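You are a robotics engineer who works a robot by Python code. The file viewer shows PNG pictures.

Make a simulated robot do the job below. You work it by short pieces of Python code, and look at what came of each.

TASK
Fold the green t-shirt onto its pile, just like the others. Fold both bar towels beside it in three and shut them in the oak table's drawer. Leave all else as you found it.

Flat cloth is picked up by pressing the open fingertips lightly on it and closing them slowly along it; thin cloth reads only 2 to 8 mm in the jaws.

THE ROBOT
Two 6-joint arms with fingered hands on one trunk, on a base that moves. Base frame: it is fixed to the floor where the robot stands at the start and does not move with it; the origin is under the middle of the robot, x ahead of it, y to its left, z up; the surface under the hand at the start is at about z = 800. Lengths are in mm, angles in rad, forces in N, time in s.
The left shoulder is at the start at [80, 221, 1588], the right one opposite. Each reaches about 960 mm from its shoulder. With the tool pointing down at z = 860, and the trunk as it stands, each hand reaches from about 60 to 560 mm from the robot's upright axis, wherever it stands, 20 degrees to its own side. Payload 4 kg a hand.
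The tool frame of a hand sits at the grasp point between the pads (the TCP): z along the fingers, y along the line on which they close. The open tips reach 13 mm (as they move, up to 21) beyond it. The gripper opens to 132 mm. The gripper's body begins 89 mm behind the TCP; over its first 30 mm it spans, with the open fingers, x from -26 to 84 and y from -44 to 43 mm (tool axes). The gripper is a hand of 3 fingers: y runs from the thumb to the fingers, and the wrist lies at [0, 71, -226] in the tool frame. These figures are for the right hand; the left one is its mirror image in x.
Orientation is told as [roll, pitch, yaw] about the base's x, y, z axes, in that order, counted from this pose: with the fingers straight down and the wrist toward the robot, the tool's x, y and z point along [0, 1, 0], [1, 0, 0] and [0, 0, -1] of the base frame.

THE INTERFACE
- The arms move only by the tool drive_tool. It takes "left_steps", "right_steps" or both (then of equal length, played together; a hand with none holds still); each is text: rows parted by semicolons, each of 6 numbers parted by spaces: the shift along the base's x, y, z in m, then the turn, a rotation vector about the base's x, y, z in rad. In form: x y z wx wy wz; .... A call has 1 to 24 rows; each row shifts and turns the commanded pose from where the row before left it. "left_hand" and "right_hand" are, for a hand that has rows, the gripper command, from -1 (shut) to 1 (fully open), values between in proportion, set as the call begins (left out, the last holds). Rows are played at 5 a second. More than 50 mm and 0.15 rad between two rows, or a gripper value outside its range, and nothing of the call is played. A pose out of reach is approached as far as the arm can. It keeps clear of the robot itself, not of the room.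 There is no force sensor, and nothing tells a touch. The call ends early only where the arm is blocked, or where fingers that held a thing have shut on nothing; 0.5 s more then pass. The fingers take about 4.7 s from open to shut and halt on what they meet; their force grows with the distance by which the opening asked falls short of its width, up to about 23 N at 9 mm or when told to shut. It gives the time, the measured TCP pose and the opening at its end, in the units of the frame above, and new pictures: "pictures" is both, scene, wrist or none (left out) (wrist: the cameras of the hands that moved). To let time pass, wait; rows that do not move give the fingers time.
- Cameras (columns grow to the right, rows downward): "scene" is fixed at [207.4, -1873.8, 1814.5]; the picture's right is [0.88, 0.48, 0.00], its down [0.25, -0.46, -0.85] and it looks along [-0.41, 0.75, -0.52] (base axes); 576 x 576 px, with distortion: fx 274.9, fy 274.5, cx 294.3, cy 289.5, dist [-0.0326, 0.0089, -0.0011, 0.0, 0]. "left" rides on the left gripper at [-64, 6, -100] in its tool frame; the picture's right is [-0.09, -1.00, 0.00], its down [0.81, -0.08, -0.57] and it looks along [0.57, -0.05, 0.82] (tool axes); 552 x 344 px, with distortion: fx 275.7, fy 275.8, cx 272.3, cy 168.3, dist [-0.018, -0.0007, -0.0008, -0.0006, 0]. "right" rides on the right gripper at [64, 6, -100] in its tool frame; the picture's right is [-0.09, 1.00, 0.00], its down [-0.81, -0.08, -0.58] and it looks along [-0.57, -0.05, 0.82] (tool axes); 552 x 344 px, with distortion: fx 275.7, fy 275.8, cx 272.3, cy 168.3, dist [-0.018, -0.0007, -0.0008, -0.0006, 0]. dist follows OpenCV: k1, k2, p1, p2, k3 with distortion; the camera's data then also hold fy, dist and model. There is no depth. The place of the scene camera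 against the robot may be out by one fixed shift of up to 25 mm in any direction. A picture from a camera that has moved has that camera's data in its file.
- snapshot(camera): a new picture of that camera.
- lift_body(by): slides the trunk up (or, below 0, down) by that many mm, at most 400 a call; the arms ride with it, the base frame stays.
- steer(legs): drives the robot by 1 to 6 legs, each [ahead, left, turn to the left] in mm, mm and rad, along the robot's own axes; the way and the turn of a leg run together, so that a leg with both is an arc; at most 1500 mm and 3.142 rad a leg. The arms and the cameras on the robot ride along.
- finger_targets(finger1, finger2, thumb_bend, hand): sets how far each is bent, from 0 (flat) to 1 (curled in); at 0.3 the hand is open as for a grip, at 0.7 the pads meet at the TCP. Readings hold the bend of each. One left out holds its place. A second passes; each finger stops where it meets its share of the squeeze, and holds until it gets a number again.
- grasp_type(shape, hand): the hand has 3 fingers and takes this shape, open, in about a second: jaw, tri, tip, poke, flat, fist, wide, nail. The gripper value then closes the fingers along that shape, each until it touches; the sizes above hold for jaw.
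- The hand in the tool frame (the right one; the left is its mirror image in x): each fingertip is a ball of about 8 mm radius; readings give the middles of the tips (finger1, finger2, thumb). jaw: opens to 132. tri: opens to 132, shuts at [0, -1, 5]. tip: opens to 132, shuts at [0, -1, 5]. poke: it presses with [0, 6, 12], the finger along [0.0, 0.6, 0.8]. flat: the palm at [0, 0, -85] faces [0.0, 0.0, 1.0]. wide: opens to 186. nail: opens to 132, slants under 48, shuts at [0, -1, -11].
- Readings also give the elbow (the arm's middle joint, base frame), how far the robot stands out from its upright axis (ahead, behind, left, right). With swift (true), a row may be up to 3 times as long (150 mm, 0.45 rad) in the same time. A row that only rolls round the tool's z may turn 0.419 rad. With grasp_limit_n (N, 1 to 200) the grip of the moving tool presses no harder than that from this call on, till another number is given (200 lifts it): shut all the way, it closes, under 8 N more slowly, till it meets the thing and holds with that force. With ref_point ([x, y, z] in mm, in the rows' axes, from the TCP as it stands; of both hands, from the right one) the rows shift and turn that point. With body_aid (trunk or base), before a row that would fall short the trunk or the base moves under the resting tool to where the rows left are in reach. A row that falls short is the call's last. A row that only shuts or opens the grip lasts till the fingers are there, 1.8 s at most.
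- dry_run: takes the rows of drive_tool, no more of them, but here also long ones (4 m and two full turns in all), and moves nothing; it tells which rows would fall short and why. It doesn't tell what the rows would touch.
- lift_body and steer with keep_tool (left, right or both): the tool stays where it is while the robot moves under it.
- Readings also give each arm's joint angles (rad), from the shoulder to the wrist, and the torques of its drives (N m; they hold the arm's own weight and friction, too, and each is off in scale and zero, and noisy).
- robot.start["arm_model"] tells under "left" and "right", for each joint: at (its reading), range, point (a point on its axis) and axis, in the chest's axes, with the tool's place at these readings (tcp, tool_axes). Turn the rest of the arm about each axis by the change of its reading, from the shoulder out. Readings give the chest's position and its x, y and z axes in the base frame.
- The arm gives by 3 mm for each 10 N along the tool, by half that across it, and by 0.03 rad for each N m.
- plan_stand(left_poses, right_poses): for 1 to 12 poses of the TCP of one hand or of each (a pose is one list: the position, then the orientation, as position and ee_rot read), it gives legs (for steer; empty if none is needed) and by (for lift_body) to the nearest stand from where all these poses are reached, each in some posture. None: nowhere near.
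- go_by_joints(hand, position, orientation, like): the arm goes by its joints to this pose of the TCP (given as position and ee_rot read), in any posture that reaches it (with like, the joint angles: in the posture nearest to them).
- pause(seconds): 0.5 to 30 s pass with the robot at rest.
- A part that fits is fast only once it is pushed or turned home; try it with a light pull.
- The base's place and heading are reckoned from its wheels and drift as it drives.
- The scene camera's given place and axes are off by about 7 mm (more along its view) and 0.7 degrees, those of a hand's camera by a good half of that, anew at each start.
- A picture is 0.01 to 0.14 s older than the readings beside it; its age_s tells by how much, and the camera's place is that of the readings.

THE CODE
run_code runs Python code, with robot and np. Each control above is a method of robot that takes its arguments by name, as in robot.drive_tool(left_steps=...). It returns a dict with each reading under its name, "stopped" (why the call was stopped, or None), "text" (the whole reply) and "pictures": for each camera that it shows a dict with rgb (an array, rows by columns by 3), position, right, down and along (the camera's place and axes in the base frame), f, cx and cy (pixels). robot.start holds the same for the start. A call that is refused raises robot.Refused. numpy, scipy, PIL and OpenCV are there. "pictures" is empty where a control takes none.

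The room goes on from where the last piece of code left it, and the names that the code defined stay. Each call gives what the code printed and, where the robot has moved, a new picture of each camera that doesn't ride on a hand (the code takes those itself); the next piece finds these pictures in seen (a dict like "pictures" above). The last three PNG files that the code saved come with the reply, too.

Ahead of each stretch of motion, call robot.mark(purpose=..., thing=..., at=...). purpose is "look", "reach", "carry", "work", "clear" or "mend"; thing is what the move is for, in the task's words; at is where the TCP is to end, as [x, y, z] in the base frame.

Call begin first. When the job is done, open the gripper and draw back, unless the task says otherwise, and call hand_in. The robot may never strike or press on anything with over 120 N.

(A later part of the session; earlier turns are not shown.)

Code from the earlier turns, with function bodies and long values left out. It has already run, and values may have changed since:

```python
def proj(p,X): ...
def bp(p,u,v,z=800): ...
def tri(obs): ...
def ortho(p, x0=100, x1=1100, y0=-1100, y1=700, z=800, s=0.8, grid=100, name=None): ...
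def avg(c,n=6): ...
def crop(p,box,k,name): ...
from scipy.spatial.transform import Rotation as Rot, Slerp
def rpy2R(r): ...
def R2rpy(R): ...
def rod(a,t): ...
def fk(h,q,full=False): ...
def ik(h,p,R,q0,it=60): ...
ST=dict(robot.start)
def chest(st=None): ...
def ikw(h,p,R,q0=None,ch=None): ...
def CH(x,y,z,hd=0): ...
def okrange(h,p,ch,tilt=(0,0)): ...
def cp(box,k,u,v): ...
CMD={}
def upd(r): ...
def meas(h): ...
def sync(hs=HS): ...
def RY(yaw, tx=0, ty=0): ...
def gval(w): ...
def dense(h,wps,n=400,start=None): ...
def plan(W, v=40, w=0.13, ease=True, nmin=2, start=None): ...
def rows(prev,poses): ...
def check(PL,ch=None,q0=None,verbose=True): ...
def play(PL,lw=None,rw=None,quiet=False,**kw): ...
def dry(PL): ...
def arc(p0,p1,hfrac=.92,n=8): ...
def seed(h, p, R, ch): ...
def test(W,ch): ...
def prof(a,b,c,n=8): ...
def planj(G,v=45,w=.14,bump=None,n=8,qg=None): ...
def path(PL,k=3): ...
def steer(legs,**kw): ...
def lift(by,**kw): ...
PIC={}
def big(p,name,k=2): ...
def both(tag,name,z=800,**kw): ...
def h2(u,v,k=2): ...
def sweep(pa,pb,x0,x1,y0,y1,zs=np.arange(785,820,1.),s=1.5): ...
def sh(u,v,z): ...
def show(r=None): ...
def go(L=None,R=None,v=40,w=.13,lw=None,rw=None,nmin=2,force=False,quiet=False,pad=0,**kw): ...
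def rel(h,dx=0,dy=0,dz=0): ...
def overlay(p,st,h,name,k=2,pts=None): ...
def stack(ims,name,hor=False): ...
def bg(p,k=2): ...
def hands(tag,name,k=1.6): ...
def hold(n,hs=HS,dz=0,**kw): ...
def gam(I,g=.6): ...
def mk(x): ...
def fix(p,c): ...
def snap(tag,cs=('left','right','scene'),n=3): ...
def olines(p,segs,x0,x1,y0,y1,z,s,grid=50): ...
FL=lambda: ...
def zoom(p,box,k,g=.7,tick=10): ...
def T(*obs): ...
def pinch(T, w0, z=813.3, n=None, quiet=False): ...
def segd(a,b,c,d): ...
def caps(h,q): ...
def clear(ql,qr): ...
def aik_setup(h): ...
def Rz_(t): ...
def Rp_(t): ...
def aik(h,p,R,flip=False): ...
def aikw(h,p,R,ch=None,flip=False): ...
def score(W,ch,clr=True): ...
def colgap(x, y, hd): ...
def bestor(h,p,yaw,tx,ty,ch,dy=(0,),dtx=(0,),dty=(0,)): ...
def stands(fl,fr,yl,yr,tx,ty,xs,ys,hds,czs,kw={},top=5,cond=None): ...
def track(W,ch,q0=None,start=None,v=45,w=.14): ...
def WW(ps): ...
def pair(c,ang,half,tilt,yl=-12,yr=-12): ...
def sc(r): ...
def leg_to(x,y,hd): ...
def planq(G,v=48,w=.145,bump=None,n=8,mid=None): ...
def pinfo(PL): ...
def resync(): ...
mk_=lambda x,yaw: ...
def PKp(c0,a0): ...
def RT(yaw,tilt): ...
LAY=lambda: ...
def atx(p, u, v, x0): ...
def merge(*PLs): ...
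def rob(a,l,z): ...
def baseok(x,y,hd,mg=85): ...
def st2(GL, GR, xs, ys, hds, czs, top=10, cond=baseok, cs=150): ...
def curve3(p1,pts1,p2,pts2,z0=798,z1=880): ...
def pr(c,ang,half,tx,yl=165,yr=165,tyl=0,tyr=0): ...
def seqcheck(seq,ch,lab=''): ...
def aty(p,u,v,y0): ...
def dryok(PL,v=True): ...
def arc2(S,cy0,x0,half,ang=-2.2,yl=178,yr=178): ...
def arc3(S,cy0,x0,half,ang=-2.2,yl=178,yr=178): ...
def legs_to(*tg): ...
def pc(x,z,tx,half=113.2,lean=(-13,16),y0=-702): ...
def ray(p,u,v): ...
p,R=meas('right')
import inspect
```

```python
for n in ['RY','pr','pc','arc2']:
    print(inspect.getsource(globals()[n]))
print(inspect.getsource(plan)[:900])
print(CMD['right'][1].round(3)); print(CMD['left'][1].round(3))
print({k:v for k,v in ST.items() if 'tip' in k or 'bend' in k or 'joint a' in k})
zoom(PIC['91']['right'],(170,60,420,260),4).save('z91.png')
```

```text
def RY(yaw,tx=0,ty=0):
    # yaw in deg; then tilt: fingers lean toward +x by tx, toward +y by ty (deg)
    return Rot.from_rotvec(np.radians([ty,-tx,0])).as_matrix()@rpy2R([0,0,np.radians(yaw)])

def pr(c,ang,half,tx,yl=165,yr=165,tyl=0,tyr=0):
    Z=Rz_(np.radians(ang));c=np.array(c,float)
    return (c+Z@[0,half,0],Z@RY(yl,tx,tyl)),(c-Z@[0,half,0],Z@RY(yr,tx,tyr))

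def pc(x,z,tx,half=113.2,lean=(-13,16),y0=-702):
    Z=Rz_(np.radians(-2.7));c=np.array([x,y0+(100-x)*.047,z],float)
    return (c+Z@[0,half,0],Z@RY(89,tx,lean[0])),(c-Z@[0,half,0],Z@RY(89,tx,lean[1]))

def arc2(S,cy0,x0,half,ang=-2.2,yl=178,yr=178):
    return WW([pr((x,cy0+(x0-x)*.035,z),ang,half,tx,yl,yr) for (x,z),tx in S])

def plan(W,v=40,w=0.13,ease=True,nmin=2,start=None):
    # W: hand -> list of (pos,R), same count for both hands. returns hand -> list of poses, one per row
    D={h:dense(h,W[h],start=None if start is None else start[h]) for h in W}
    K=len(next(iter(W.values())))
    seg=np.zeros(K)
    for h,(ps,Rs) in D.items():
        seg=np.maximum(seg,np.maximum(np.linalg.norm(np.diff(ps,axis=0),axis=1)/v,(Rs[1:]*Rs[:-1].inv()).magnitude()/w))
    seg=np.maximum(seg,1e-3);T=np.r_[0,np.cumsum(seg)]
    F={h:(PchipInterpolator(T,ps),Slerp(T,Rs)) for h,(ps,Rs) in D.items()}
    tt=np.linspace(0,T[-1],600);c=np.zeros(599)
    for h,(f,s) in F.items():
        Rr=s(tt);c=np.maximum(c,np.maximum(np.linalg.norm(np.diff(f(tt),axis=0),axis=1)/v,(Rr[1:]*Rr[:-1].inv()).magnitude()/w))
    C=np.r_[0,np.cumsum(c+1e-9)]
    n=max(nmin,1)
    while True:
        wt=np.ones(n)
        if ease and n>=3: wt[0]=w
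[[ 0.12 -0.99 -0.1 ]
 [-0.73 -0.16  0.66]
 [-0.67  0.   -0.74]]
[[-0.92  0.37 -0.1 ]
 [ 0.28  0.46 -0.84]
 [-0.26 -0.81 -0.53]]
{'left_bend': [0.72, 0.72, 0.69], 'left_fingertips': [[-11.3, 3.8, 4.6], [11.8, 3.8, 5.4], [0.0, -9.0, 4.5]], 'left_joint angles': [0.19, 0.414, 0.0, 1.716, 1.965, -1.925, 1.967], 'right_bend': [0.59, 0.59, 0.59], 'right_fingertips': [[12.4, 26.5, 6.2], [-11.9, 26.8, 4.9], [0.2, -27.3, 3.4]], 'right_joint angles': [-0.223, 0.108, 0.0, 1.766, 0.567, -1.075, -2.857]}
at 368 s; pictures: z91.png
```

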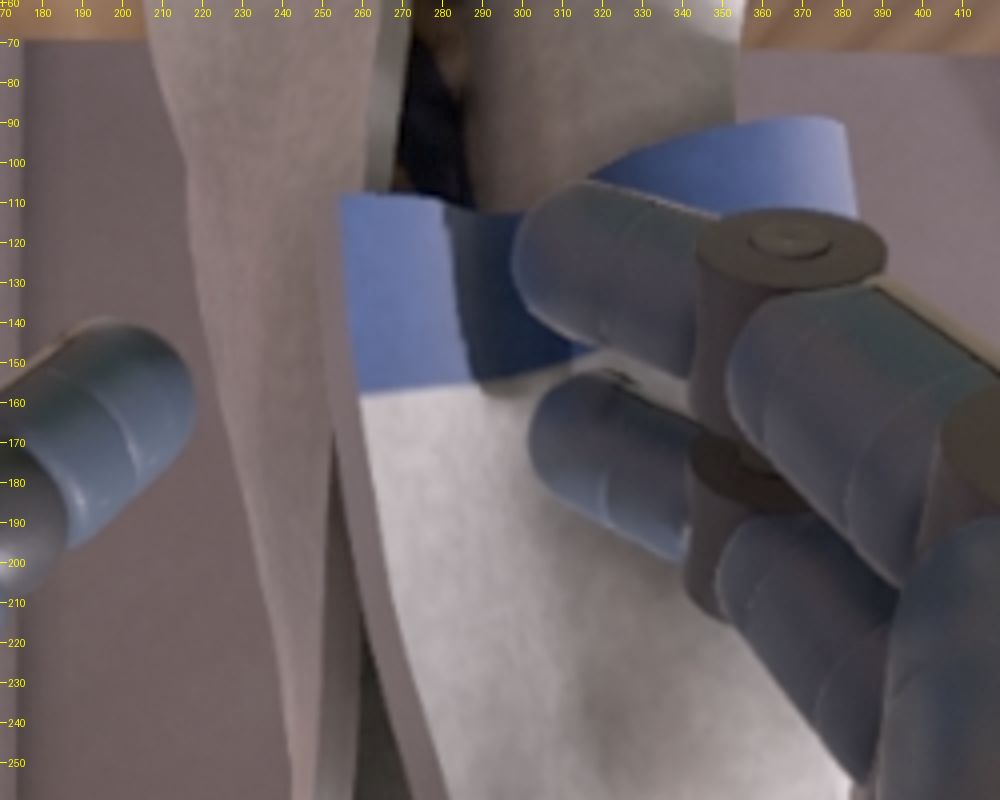

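```python
p,R=CMD['right']
robot.mark(purpose='reach',thing='white bar towel',at=[float(x) for x in p+[-6,6,-1]])
play({'right':[(p+[-4,4,-.5],R),(p+[-6,6,-1],R)]},quiet=True)
hold(9,hs=('right',),rw=0)
print(ST['right_fingertips'],ST['right_bend'])
snap('92')
hands('92','h92.png',1.8)
```

```text
left [ 724.5  104.9 1341.2] err [-0.5 -0.1  1.2] rot 0.013 w 0.0 tipz [1330.6 1324.3 1338.2] tq [1.06, 11.84, -0.13, 8.07, 1.14, 0.71, -0.08]
  right [ 731.8   51.4 1110.8] err [-0.4   0.01  0.31] rot 0.005 w 0.0 tipz [1089.5 1106.8 1099.7] tq [0.65, 11.47, -0.05, 7.81, 0.44, 0.47, 0.26]
  t 373.1 stopped None base [200.4, 11.0, -0.002] chest [207.2, 13.5, 1582.3]
[[12.7, 3.2, 6.4], [-12.3, 4.9, 5.8], [-0.4, -9.8, 4.5]] [0.72, 0.71, 0.7]
at 373 s; pictures: scene, h92.png
```

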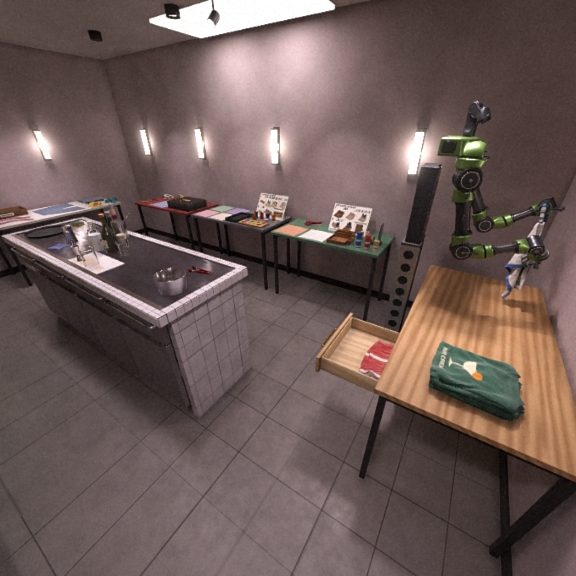

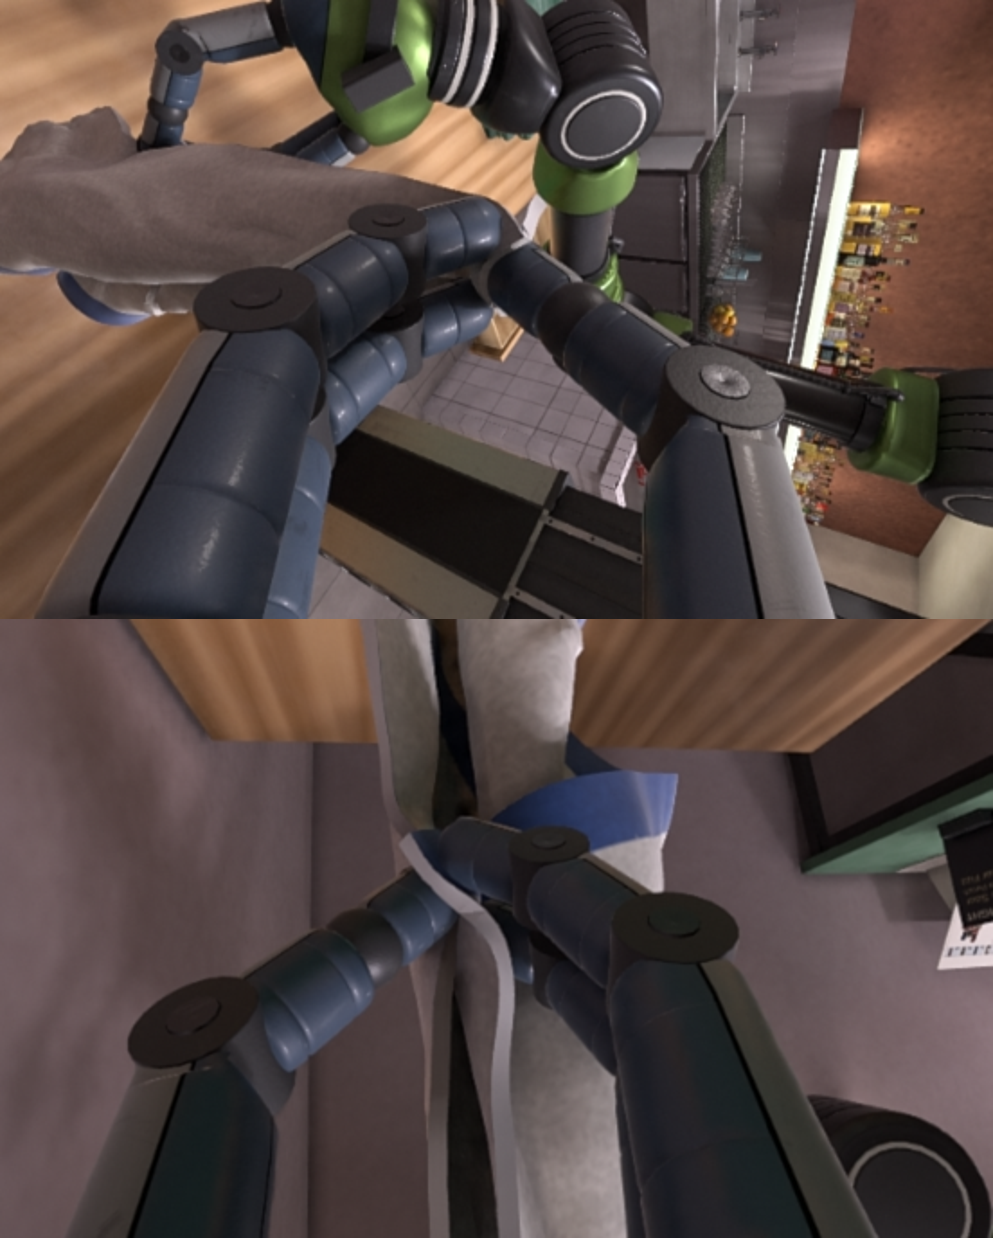

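```python
def sl(R0,R1,t): return Slerp([0,1],Rot.from_matrix([R0,R1]))(t).as_matrix()
A,B=pr((742,160,1305),-2.7,122,20,168,170)
L0,R0=CMD['left'][1],CMD['right'][1]
W={'left':[((730,185,1338),sl(L0,A[1],.38)),((738,252,1325),sl(L0,A[1],.72)),A],
   'right':[((733,48,1140),sl(R0,B[1],.25)),((735,42,1202),sl(R0,B[1],.6)),B]}
PL=plan(W,v=32,w=.12)
check(PL);pinfo(PL);print(dryok(PL));path(PL,2)
print([round(np.linalg.norm(a[0]-b[0])) for a,b in zip(PL['left'],PL['right'])])
```

```text
  left rows 17 worst 0.0mm 0.000rad @14 maxstep 0.15 margin 0.10 (5, 0) q [ 0.2   0.21  0.    2.37  0.35 -1.58  2.85]
  right rows 17 worst 0.0mm 0.000rad @0 maxstep 0.11 margin 0.17 (6, 0) q [-0.7   0.36  0.    2.12 -0.73 -1.63 -2.58]
clear 125 lowest body {'left': 1168, 'right': 1124} tcp zmin {'left': 1305, 'right': 1111} xmax {'left': 748, 'right': 736}
True
left [(725, 110, 1340), (726, 135, 1340), (728, 162, 1339), (730, 189, 1338), (733, 218, 1334), (736, 243, 1328), (740, 262, 1321), (745, 276, 1311), (748, 282, 1305)]
right [(732, 51, 1111), (732, 51, 1117), (733, 49, 1128), (733, 48, 1142), (734, 45, 1162), (735, 43, 1189), (735, 41, 1224), (736, 39, 1273), (736, 38, 1305)]
[236, 237, 238, 239, 239, 240, 241, 242, 243, 244, 244, 243, 241, 240, 240, 242, 244]
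at 373 s; pictures: scene
```

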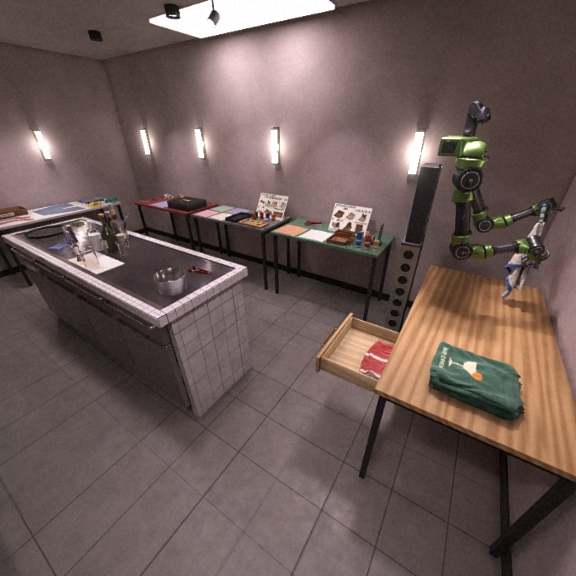

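```python
robot.mark(purpose='work',thing='white bar towel',at=[742,160,1305])
play(PL)
print(ST['left_fingertips'],ST['right_fingertips'])
snap('93')
hands('93','h93.png',1.8)
zoom(PIC['93']['scene'],(460,170,576,330),6).save('z93.png')
```

```text
left [ 746.7  280.6 1306.5] err [-1.05 -1.26  1.5 ] rot 2.996 w 0.0 tipz [1303.6 1288.8 1292.2] tq [3.21, 9.53, -0.45, 6.12, -2.78, 0.95, -0.94]
  right [ 735.    41.2 1306. ] err [-1.25  3.06  1.  ] rot 2.989 w 0.0 tipz [1287.9 1303.3 1291.8] tq [4.19, 13.6, -0.08, 6.16, -2.24, -0.01, -0.76]
  t 377.1 stopped None base [200.4, 11.0, -0.002] chest [206.5, 14.1, 1582.3]
[[-12.3, 3.3, 5.1], [11.8, 3.8, 5.4], [0.0, -9.0, 4.5]] [[12.2, 2.4, 4.7], [-12.3, 4.9, 5.8], [-0.4, -9.8, 4.5]]
at 379 s; pictures: scene, h93.png, z93.png
```

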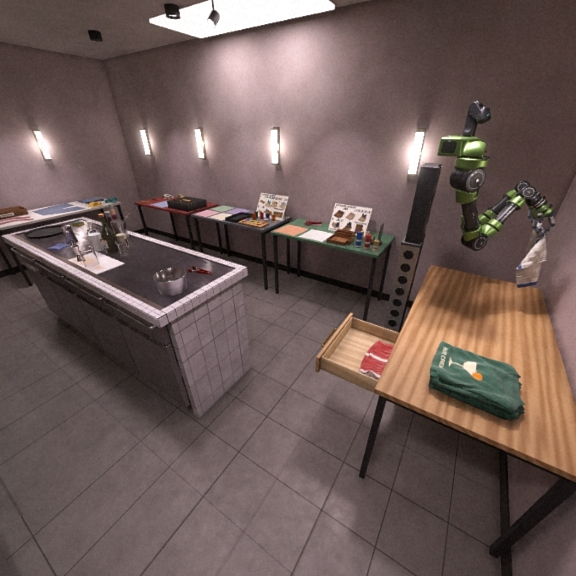

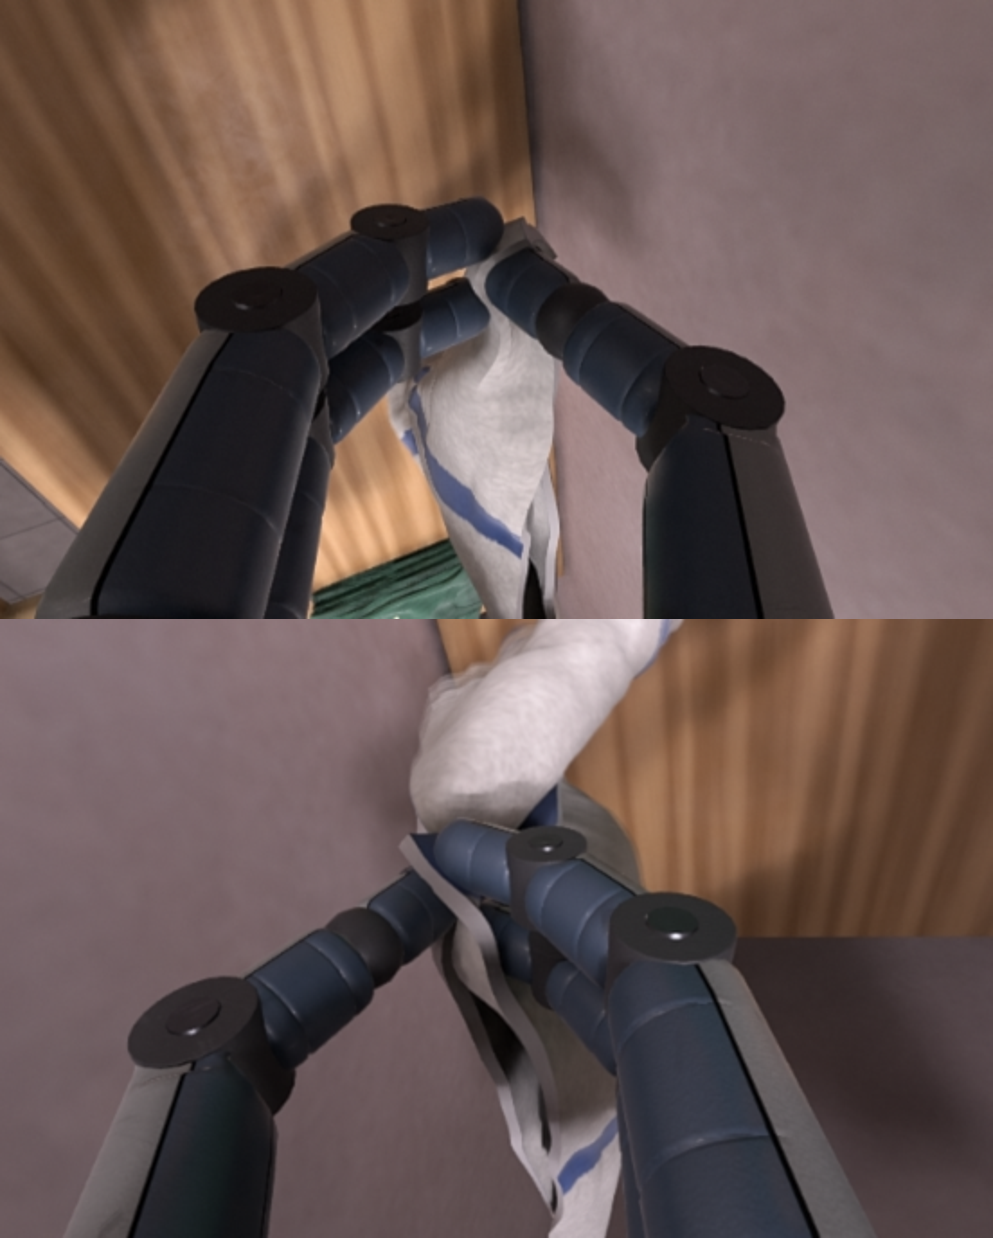

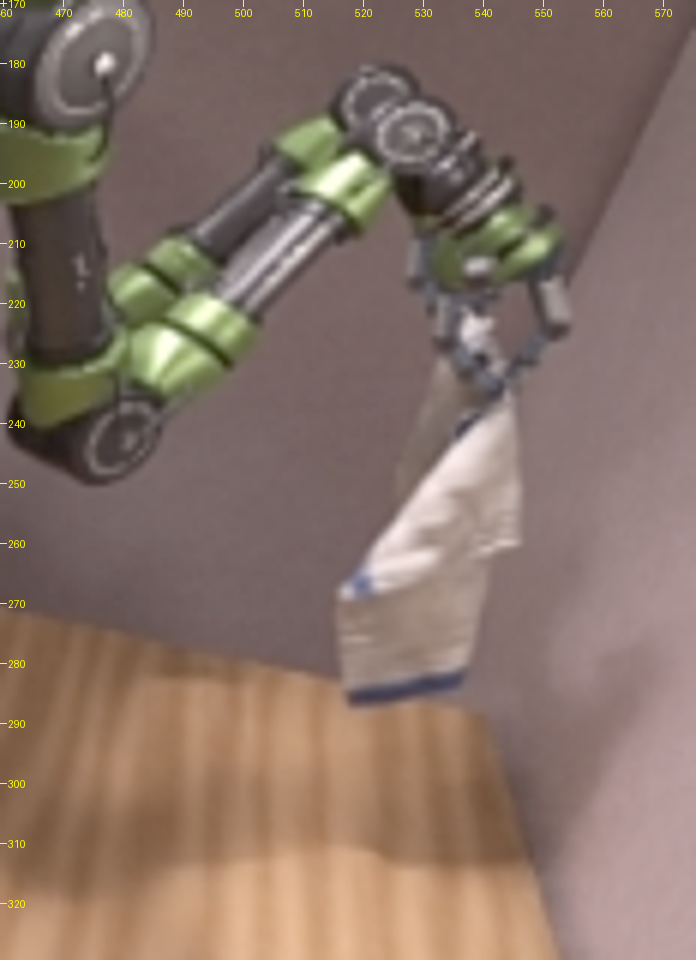

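```python
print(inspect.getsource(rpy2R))
R0=np.array([[0,1,0],[1,0,0],[0,0,-1.]]).T
show()
print(ST['left_joint angles'],ST['right_joint angles'])
# which of my short names are used as globals by helpers?
import types
used=set()
for k,f in list(globals().items()):
    if isinstance(f,types.FunctionType) and f.__globals__ is globals():
        def names(c):
            s=set(c.co_names)
            for x in c.co_consts:
                if isinstance(x,types.CodeType): s|=names(x)
            return s
        used|={n for n in names(f.__code__) if n in globals() and not isinstance(globals()[n],(types.FunctionType,types.ModuleType,type))}
print(sorted(used))
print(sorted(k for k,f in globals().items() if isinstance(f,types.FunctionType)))
snap('94',n=5)
stack([zoom(PIC['94']['left'],(180,90,380,344),4),zoom(PIC['94']['right'],(190,0,400,344),3)],'z94.png',hor=True)
zoom(PIC['94']['scene'],(500,205,565,295),12).save('s94.png')
```

```text
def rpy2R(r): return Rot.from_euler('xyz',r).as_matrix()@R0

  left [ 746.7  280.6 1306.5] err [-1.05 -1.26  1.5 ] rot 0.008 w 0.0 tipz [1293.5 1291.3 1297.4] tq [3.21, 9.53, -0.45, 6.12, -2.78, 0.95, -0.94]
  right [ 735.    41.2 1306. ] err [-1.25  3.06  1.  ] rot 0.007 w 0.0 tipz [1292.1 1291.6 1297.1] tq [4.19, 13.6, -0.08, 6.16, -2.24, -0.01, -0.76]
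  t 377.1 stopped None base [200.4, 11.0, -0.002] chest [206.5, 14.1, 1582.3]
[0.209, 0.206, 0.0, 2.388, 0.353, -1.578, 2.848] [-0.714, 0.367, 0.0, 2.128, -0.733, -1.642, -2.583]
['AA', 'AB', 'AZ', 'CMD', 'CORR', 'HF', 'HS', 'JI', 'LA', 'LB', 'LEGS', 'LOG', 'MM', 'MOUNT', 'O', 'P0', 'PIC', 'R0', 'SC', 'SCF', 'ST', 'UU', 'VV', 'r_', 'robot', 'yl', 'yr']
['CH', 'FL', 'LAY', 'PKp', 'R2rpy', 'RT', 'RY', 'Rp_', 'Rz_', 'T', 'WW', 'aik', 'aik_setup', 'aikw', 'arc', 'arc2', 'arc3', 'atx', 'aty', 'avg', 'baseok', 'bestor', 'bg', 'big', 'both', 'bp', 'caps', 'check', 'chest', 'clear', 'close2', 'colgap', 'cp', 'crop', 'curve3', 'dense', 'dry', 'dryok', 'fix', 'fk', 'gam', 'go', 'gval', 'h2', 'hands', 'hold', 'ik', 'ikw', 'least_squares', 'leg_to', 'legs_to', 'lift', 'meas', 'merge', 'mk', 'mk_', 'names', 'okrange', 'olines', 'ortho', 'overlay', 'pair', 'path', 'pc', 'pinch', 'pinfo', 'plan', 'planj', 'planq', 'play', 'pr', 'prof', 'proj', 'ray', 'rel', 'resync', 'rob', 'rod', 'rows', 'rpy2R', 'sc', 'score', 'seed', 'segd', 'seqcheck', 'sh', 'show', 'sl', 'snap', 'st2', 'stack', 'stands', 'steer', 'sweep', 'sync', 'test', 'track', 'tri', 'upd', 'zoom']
at 380 s; pictures: z94.png, s94.png
```

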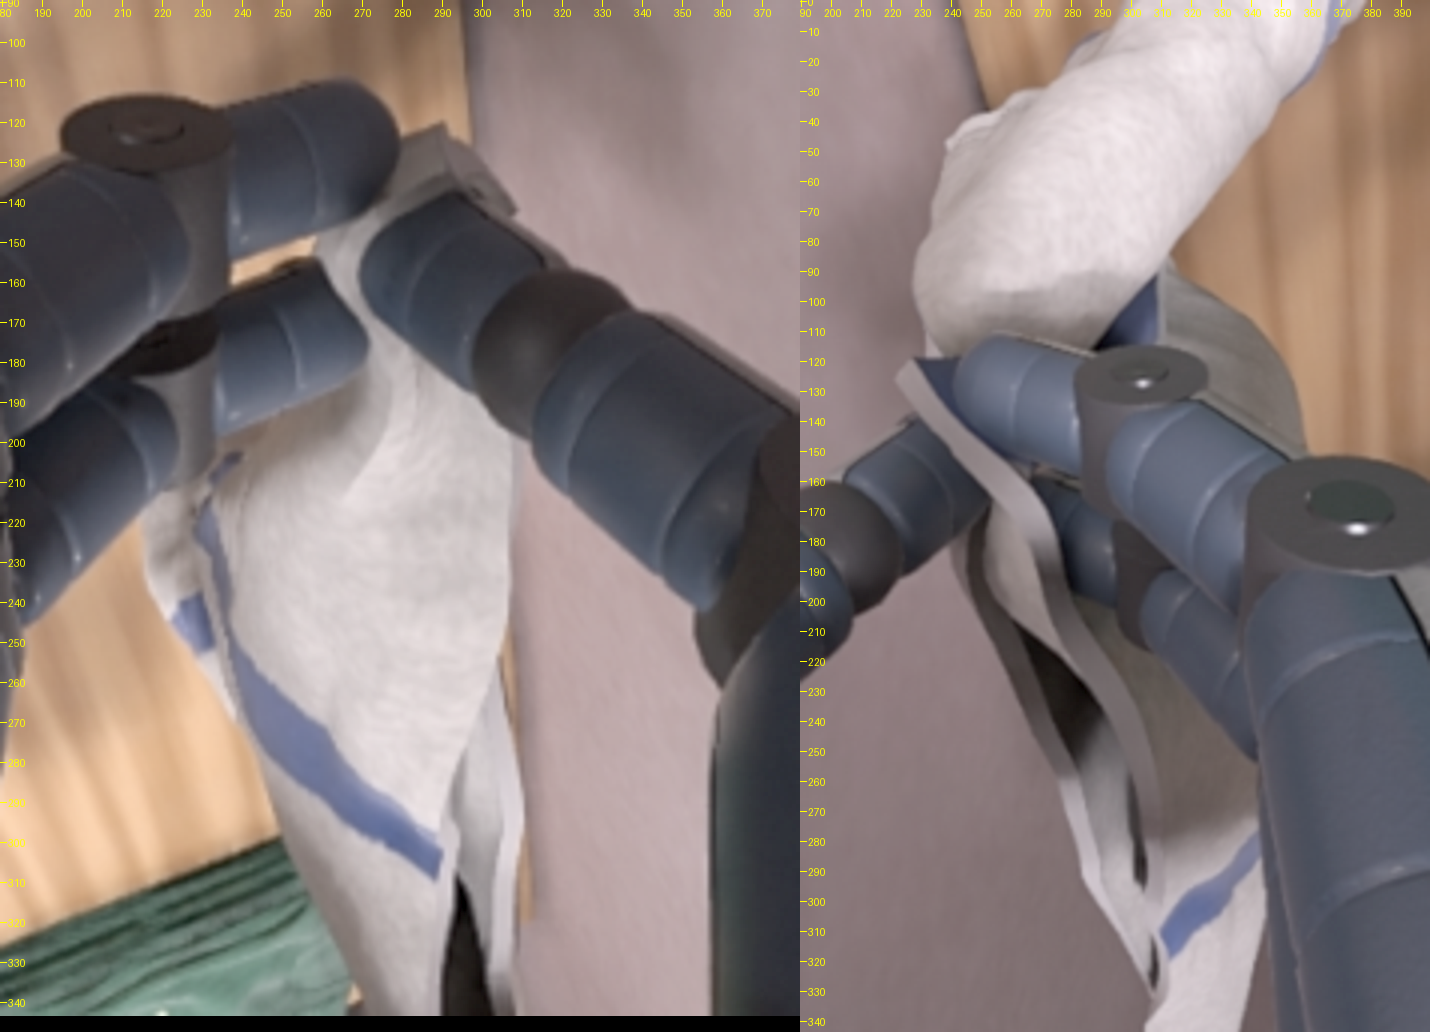

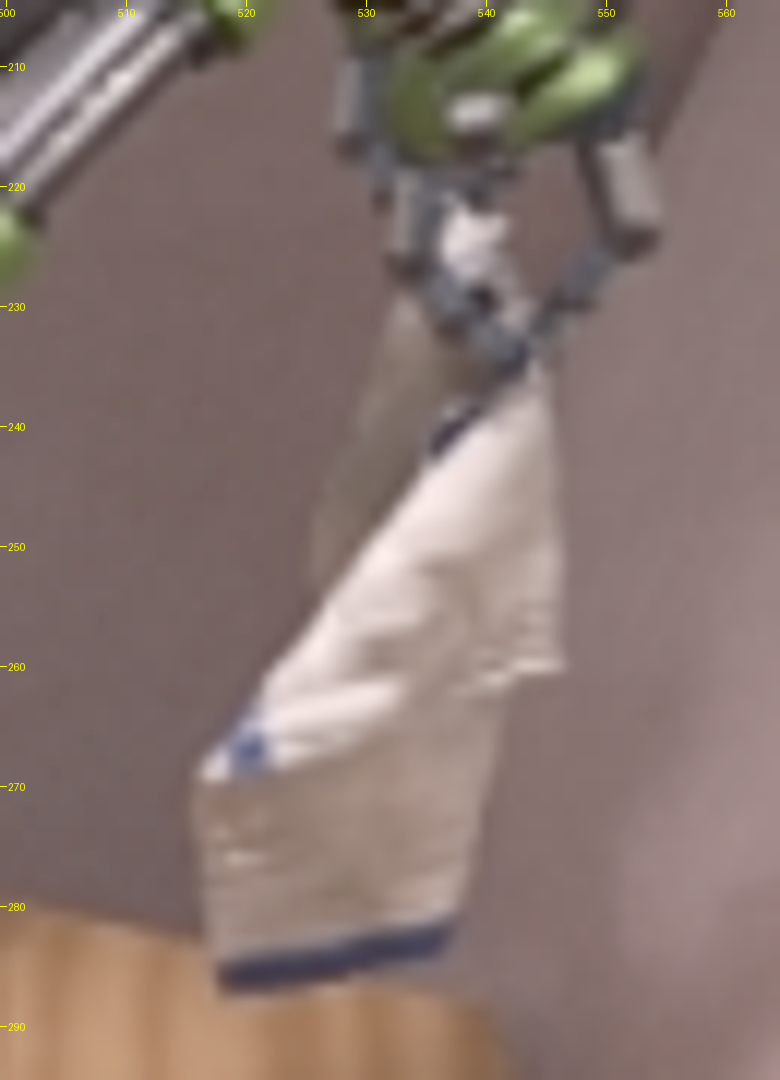

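```python
robot.mark(purpose='mend',thing='white bar towel',at=[float(x) for x in CMD['right'][0]])
r=upd(robot.finger_targets(finger2=0.62,hand='right'))
show();print(ST['right_fingertips'],ST['right_bend'])
snap('95',n=3)
hands('95','h95.png',1.8)
zoom(PIC['95']['scene'],(490,205,570,325),8).save('s95.png')
```

```text
left [ 747.1  283.1 1306.1] err [-0.65  1.24  1.1 ] rot 0.010 w 0.0 tipz [1293.1 1290.8 1296.9] tq [0.8, 8.38, -0.31, 6.62, 0.15, 0.84, -0.01]
  right [ 736.1   37.3 1305.7] err [-0.15 -0.84  0.7 ] rot 0.005 w 0.0 tipz [1289.8 1286.4 1296.7] tq [1.17, 14.1, -0.18, 5.47, -0.33, 0.73, 0.12]
  t 382.0 stopped None base [200.4, 11.0, -0.002] chest [206.6, 14.1, 1582.3]
[[11.5, 3.6, 6.4], [-11.9, 20.5, 5.5], [-0.3, -3.1, 2.2]] [0.71, 0.62, 0.71]
at 384 s; pictures: scene, h95.png, s95.png
```

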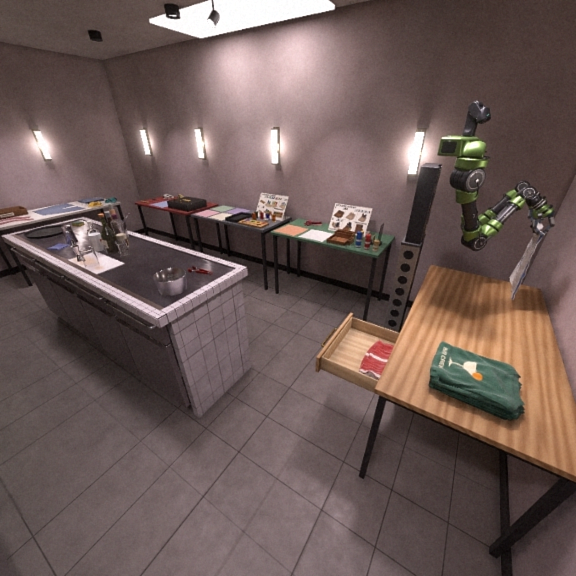

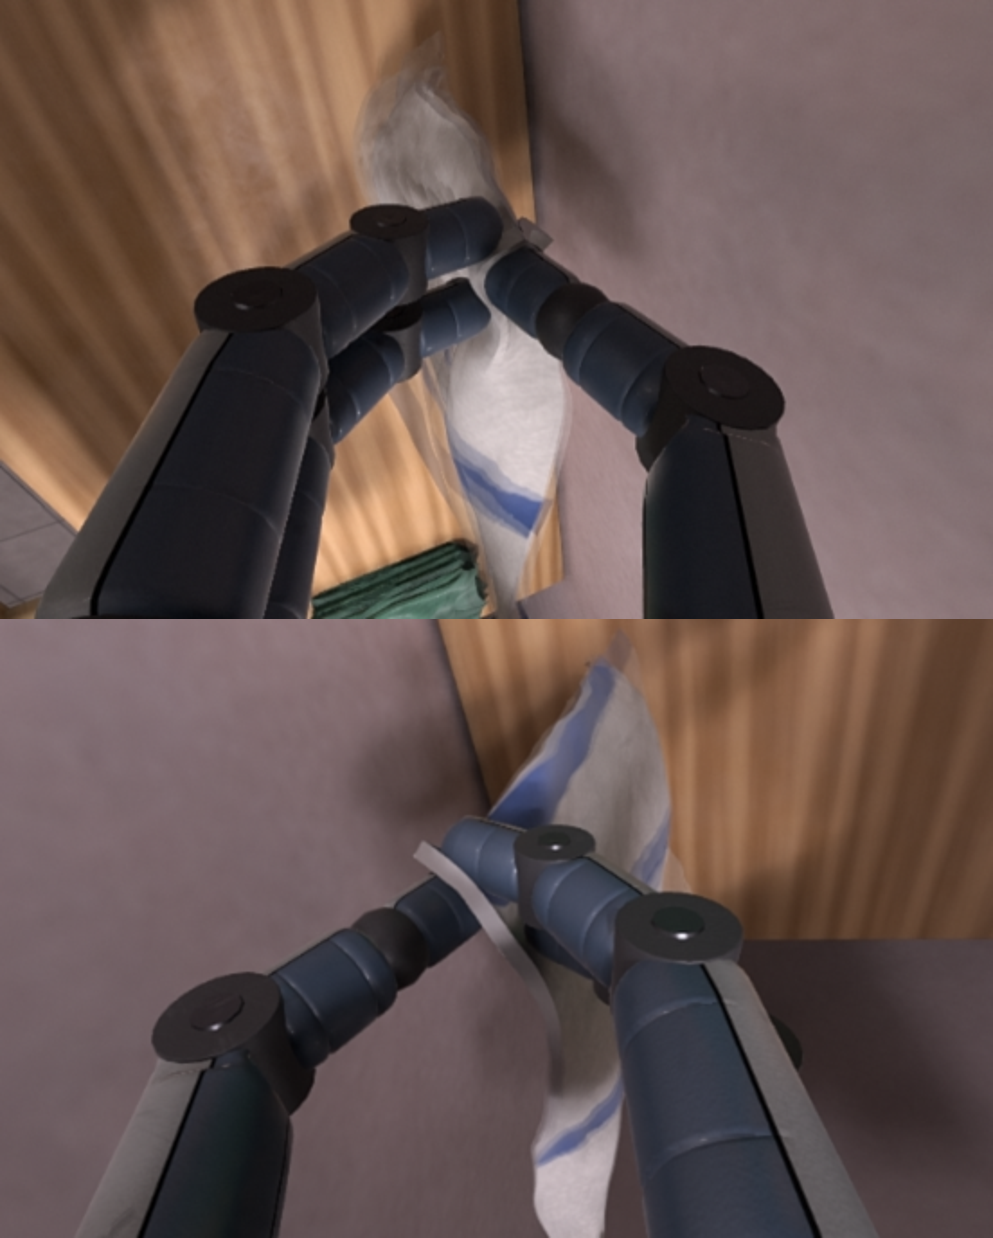

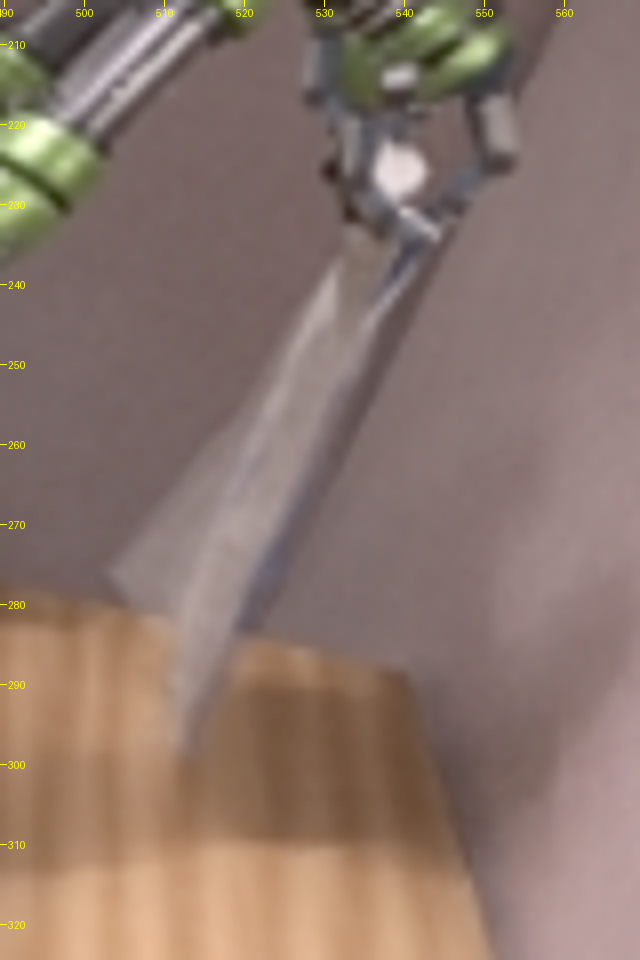

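```python
r=upd(robot.finger_targets(finger2=0.8,hand='right'))
show();print(ST['right_fingertips'],ST['right_bend'])
snap('96',n=3)
hands('96','h96.png',1.8)
zoom(PIC['96']['scene'],(490,205,570,325),8).save('s96.png')
```

```text
left [ 747.1  283.1 1306.1] err [-0.65  1.24  1.1 ] rot 0.010 w 0.0 tipz [1293.1 1290.8 1296.9] tq [0.65, 8.28, -0.02, 6.81, 0.12, 0.91, -0.02]
  right [ 736.1   37.3 1305.7] err [-0.15 -0.84  0.7 ] rot 0.005 w 0.0 tipz [1289.8 1291.1 1296.7] tq [0.82, 14.21, 0.0, 5.49, -0.36, 0.63, 0.12]
  t 387.4 stopped None base [200.4, 11.0, -0.002] chest [206.6, 14.2, 1582.3]
[[11.5, 3.6, 6.4], [-11.5, 10.8, 3.9], [-0.3, -3.1, 2.2]] [0.71, 0.69, 0.71]
at 389 s; pictures: scene, h96.png, s96.png
```

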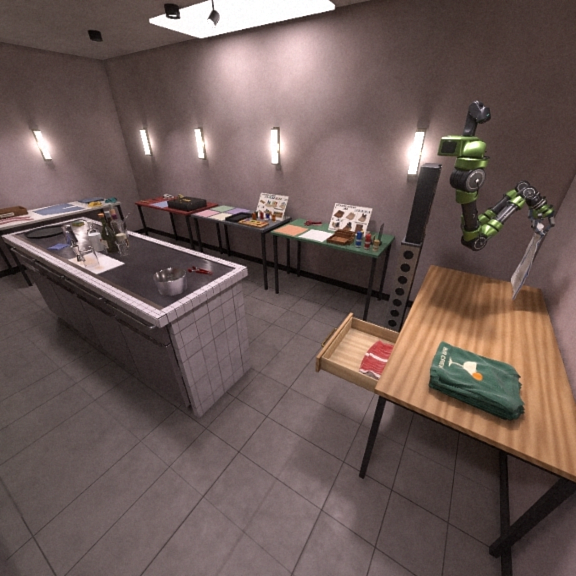

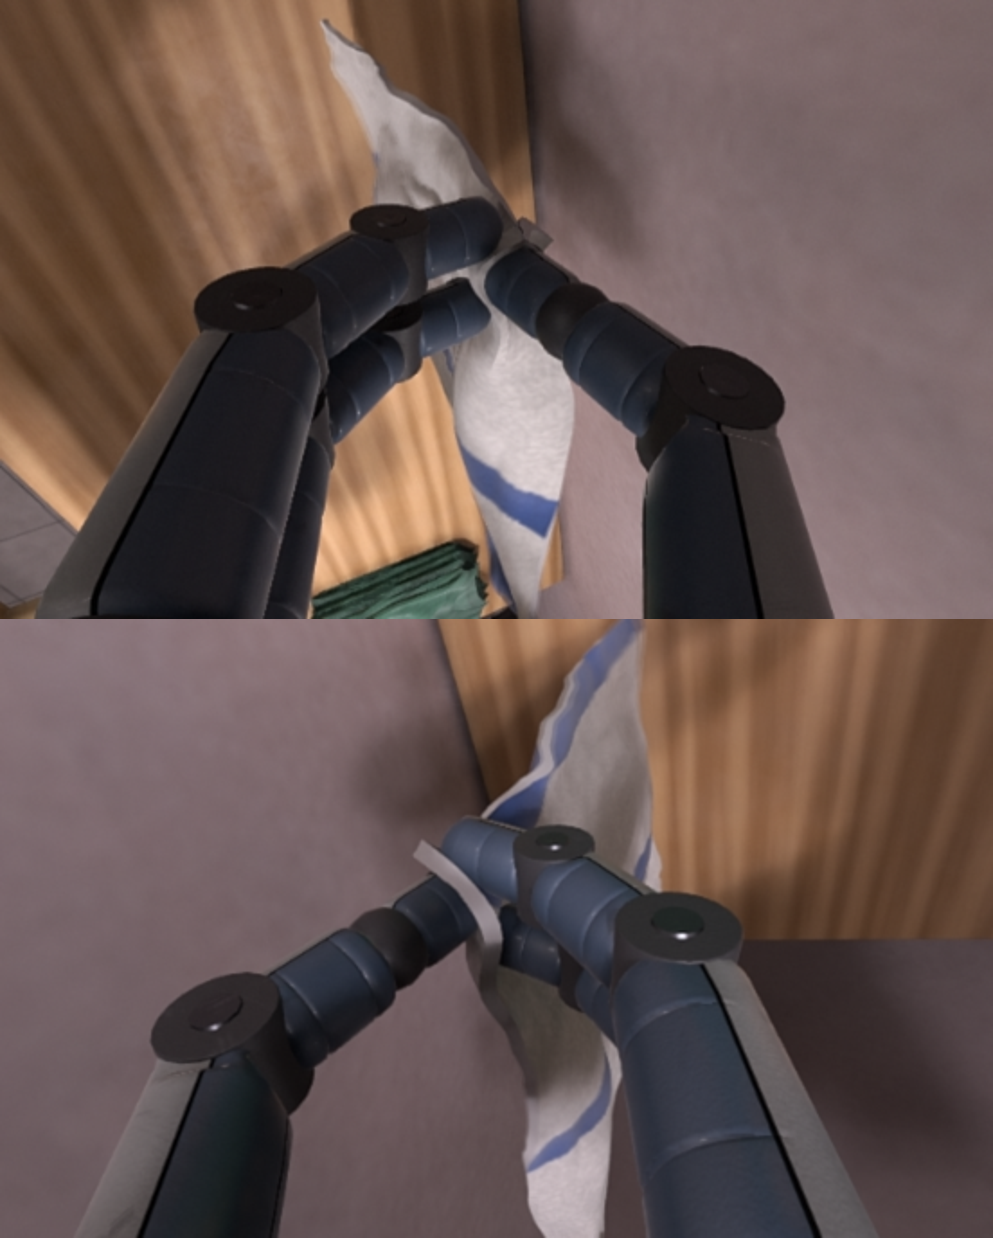

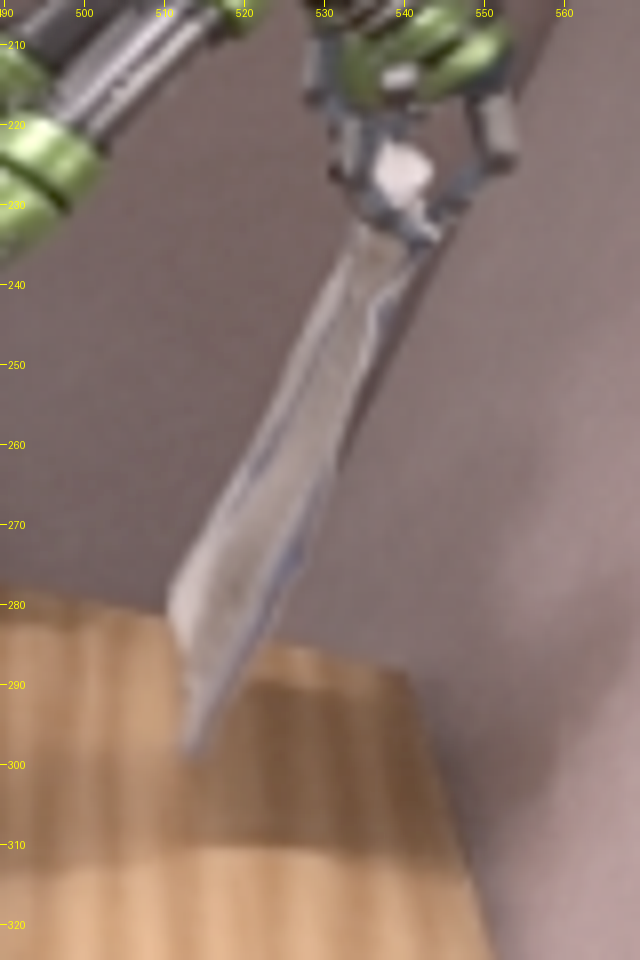

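```python
print(T(('96','left',180.6,11.1),('96','scene',511,279.5)))
print(T(('96','right',354,-5),('96','scene',513,299.5)))
S1=[((742,1262),18),((715,1218),15),((620,1158),8),((490,1050),-2)]
S2=[((468,1000),-8),((455,958),-14),((490,922),-18),((545,878),-24),((582,842),-28),((592,828),-30)]
def arcw(S,cy0=160,half=126,yl=168,yr=170): return arc2(S,cy0,742,half,-2.7,yl,yr)
PL=plan(arcw(S1+S2),v=34)
check(PL);pinfo(PL);print(dryok(PL))
PL1=plan(arcw(S1),v=34);print(dryok(PL1));check(PL1)
for chz in (1582,1530,1490,1450):
    Wq=arcw(S1+S2);seqcheck(list(zip(Wq['left'],Wq['right'])),CH(202,13,chz),str(chz))
```

```text
(array([759.39, 319.73, 881.05]), [array([0.5, 0. ]), array([-0.1, -0. ])])
(array([744.93,  34.39, 870.49]), [array([-0.7,  0. ]), array([-0.2, -0. ])])
  left rows 22 worst 0.0mm 0.000rad @16 maxstep 0.18 margin 0.14 (3, 8) q [ 0.18  0.08  0.    1.14  0.19 -1.1   2.67]
  right rows 22 worst 0.1mm 0.000rad @20 maxstep 0.19 margin 0.32 (5, 10) q [-0.62  0.29  0.    0.86 -0.21 -1.09 -2.24]
clear 126 lowest body {'left': 866, 'right': 866} tcp zmin {'left': 828, 'right': 828} xmax {'left': 748, 'right': 736}
["left hand would fall short: row 10, 11, 12, 13, 14, 15 (row 10: the arm would meet the robot's body; short by 8.0 mm and 0.0 rad; another posture of the arm reaches the last pose; with body_aid the robot looks for a place from whi"]
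False
["left hand would fall short: row 10, 11, 12, 13 (row 10: the arm would meet the robot's body; short by 11.0 mm and 0.017 rad; no clear posture reaches the last pose from here; it does with the base 71.0 mm ahead and 71.0 to the lef"]
False
  left rows 13 worst 0.0mm 0.000rad @10 maxstep 0.08 margin 0.15 (3, 7) q [ 0.46 -0.57  0.    2.35  0.44 -1.27  2.4 ]
  right rows 13 worst 0.0mm 0.000rad @10 maxstep 0.07 margin 0.34 (5, 10) q [-1.08 -0.2   0.    2.09 -0.64 -1.66 -1.98]
1582  (0.20 0.44 154) (0.24 0.45 152) (0.16 0.37 147) (0.22 0.34 126) (0.35 0.41 127) (0.49 0.48 132) (0.48 0.59 142) (0.38 0.72 150) (0.35 0.50 153) (0.34 0.29 153)
1530  (0.14 0.33 155) (0.18 0.34 154) (0.07 0.24 150) (0.08 0.22 128) (0.20 0.28 127) (0.33 0.34 131) (0.44 0.45 141) (0.35 0.57 149) (0.31 0.68 152) (0.30 0.68 153)
1490  (0.10 0.25 156) (0.13 0.25 155) (0.01 0.15 152) (-0.02 0.11 131) (0.10 0.17 129) (0.22 0.23 131) (0.40 0.34 141) (0.32 0.45 149) (0.29 0.55 152) (0.28 0.59 152)
1450  (0.05 0.17 157) (0.08 0.17 156) (-0.03 0.06 154) (-0.10 0.01 136) (-0.00 0.06 132) (0.11 0.12 133) (0.29 0.23 142) (0.30 0.34 149) (0.27 0.44 152) (0.26 0.47 152)
at 390 s; pictures: scene
```

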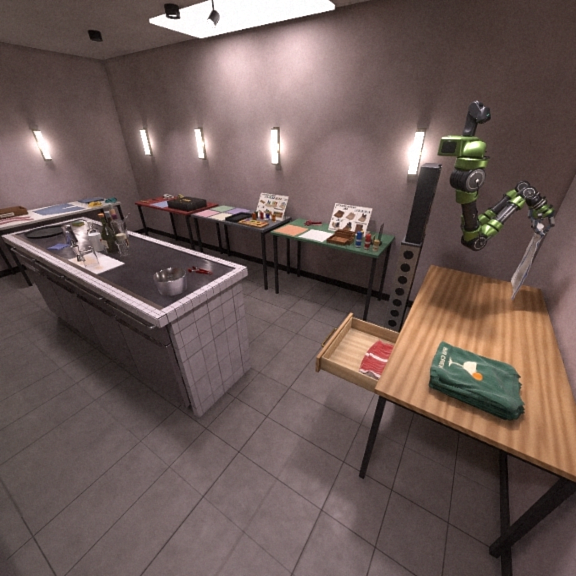

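```python
for cy0 in (160,180,200):
  for dx in (0,20):
    for tt in ((8,-2,-8,-14),(2,-14,-18,-20),(-2,-20,-24,-25)):
        S1=[((742+dx,1280),18),((715+dx,1222),13),((620+dx,1160),tt[0]),((490+dx,1050),tt[1])]
        S2=[((468+dx,1000),tt[2]),((455+dx,958),tt[3]),((490+dx,922),-22),((545+dx,878),-25),((582+dx,842),-28),((592+dx,828),-30)]
        PL=plan(arcw(S1+S2,cy0),v=34)
        print(cy0,dx,tt,dryok(PL,False))
```

```text
160 0 (8, -2, -8, -14) False
160 0 (2, -14, -18, -20) False
160 0 (-2, -20, -24, -25) True
160 20 (8, -2, -8, -14) False
160 20 (2, -14, -18, -20) True
160 20 (-2, -20, -24, -25) True
180 0 (8, -2, -8, -14) False
180 0 (2, -14, -18, -20) False
180 0 (-2, -20, -24, -25) True
180 20 (8, -2, -8, -14) False
180 20 (2, -14, -18, -20) True
180 20 (-2, -20, -24, -25) True
200 0 (8, -2, -8, -14) False
200 0 (2, -14, -18, -20) True
200 0 (-2, -20, -24, -25) True
200 20 (8, -2, -8, -14) False
200 20 (2, -14, -18, -20) True
200 20 (-2, -20, -24, -25) True
at 390 s; pictures: scene
```

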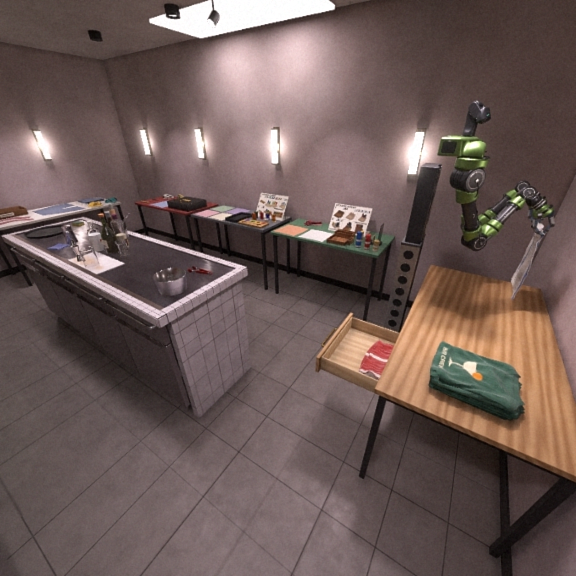

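```python
S1=[((742,1275),17),((718,1222),12),((625,1160),-2),((495,1050),-20)]
PL=plan(arcw(S1,160),v=30)
assert dryok(PL)
robot.mark(purpose='work',thing='white bar towel',at=[495,168,1050])
play(PL)
snap('97')
hands('97','h97.png',1.8)
zoom(PIC['97']['scene'],(440,230,570,340),7).save('s97.png')
```

```text
left [ 500.1  294.9 1051.1] err [-0.84  0.39  1.1 ] rot 0.011 w 0.0 tipz [1038.5 1040.  1037.2] tq [1.1, 1.58, -0.3, 8.98, -0.02, 0.07, 0.03]
  right [ 488.5   41.4 1050.8] err [-0.56 -1.38  0.8 ] rot 0.005 w 0.0 tipz [1038.9 1042.2 1039.7] tq [0.57, 7.08, 0.46, 7.08, -0.14, -0.05, 0.16]
  t 393.2 stopped None base [200.4, 11.0, -0.002] chest [204.5, 13.5, 1582.3]
at 394 s; pictures: scene, h97.png, s97.png
```

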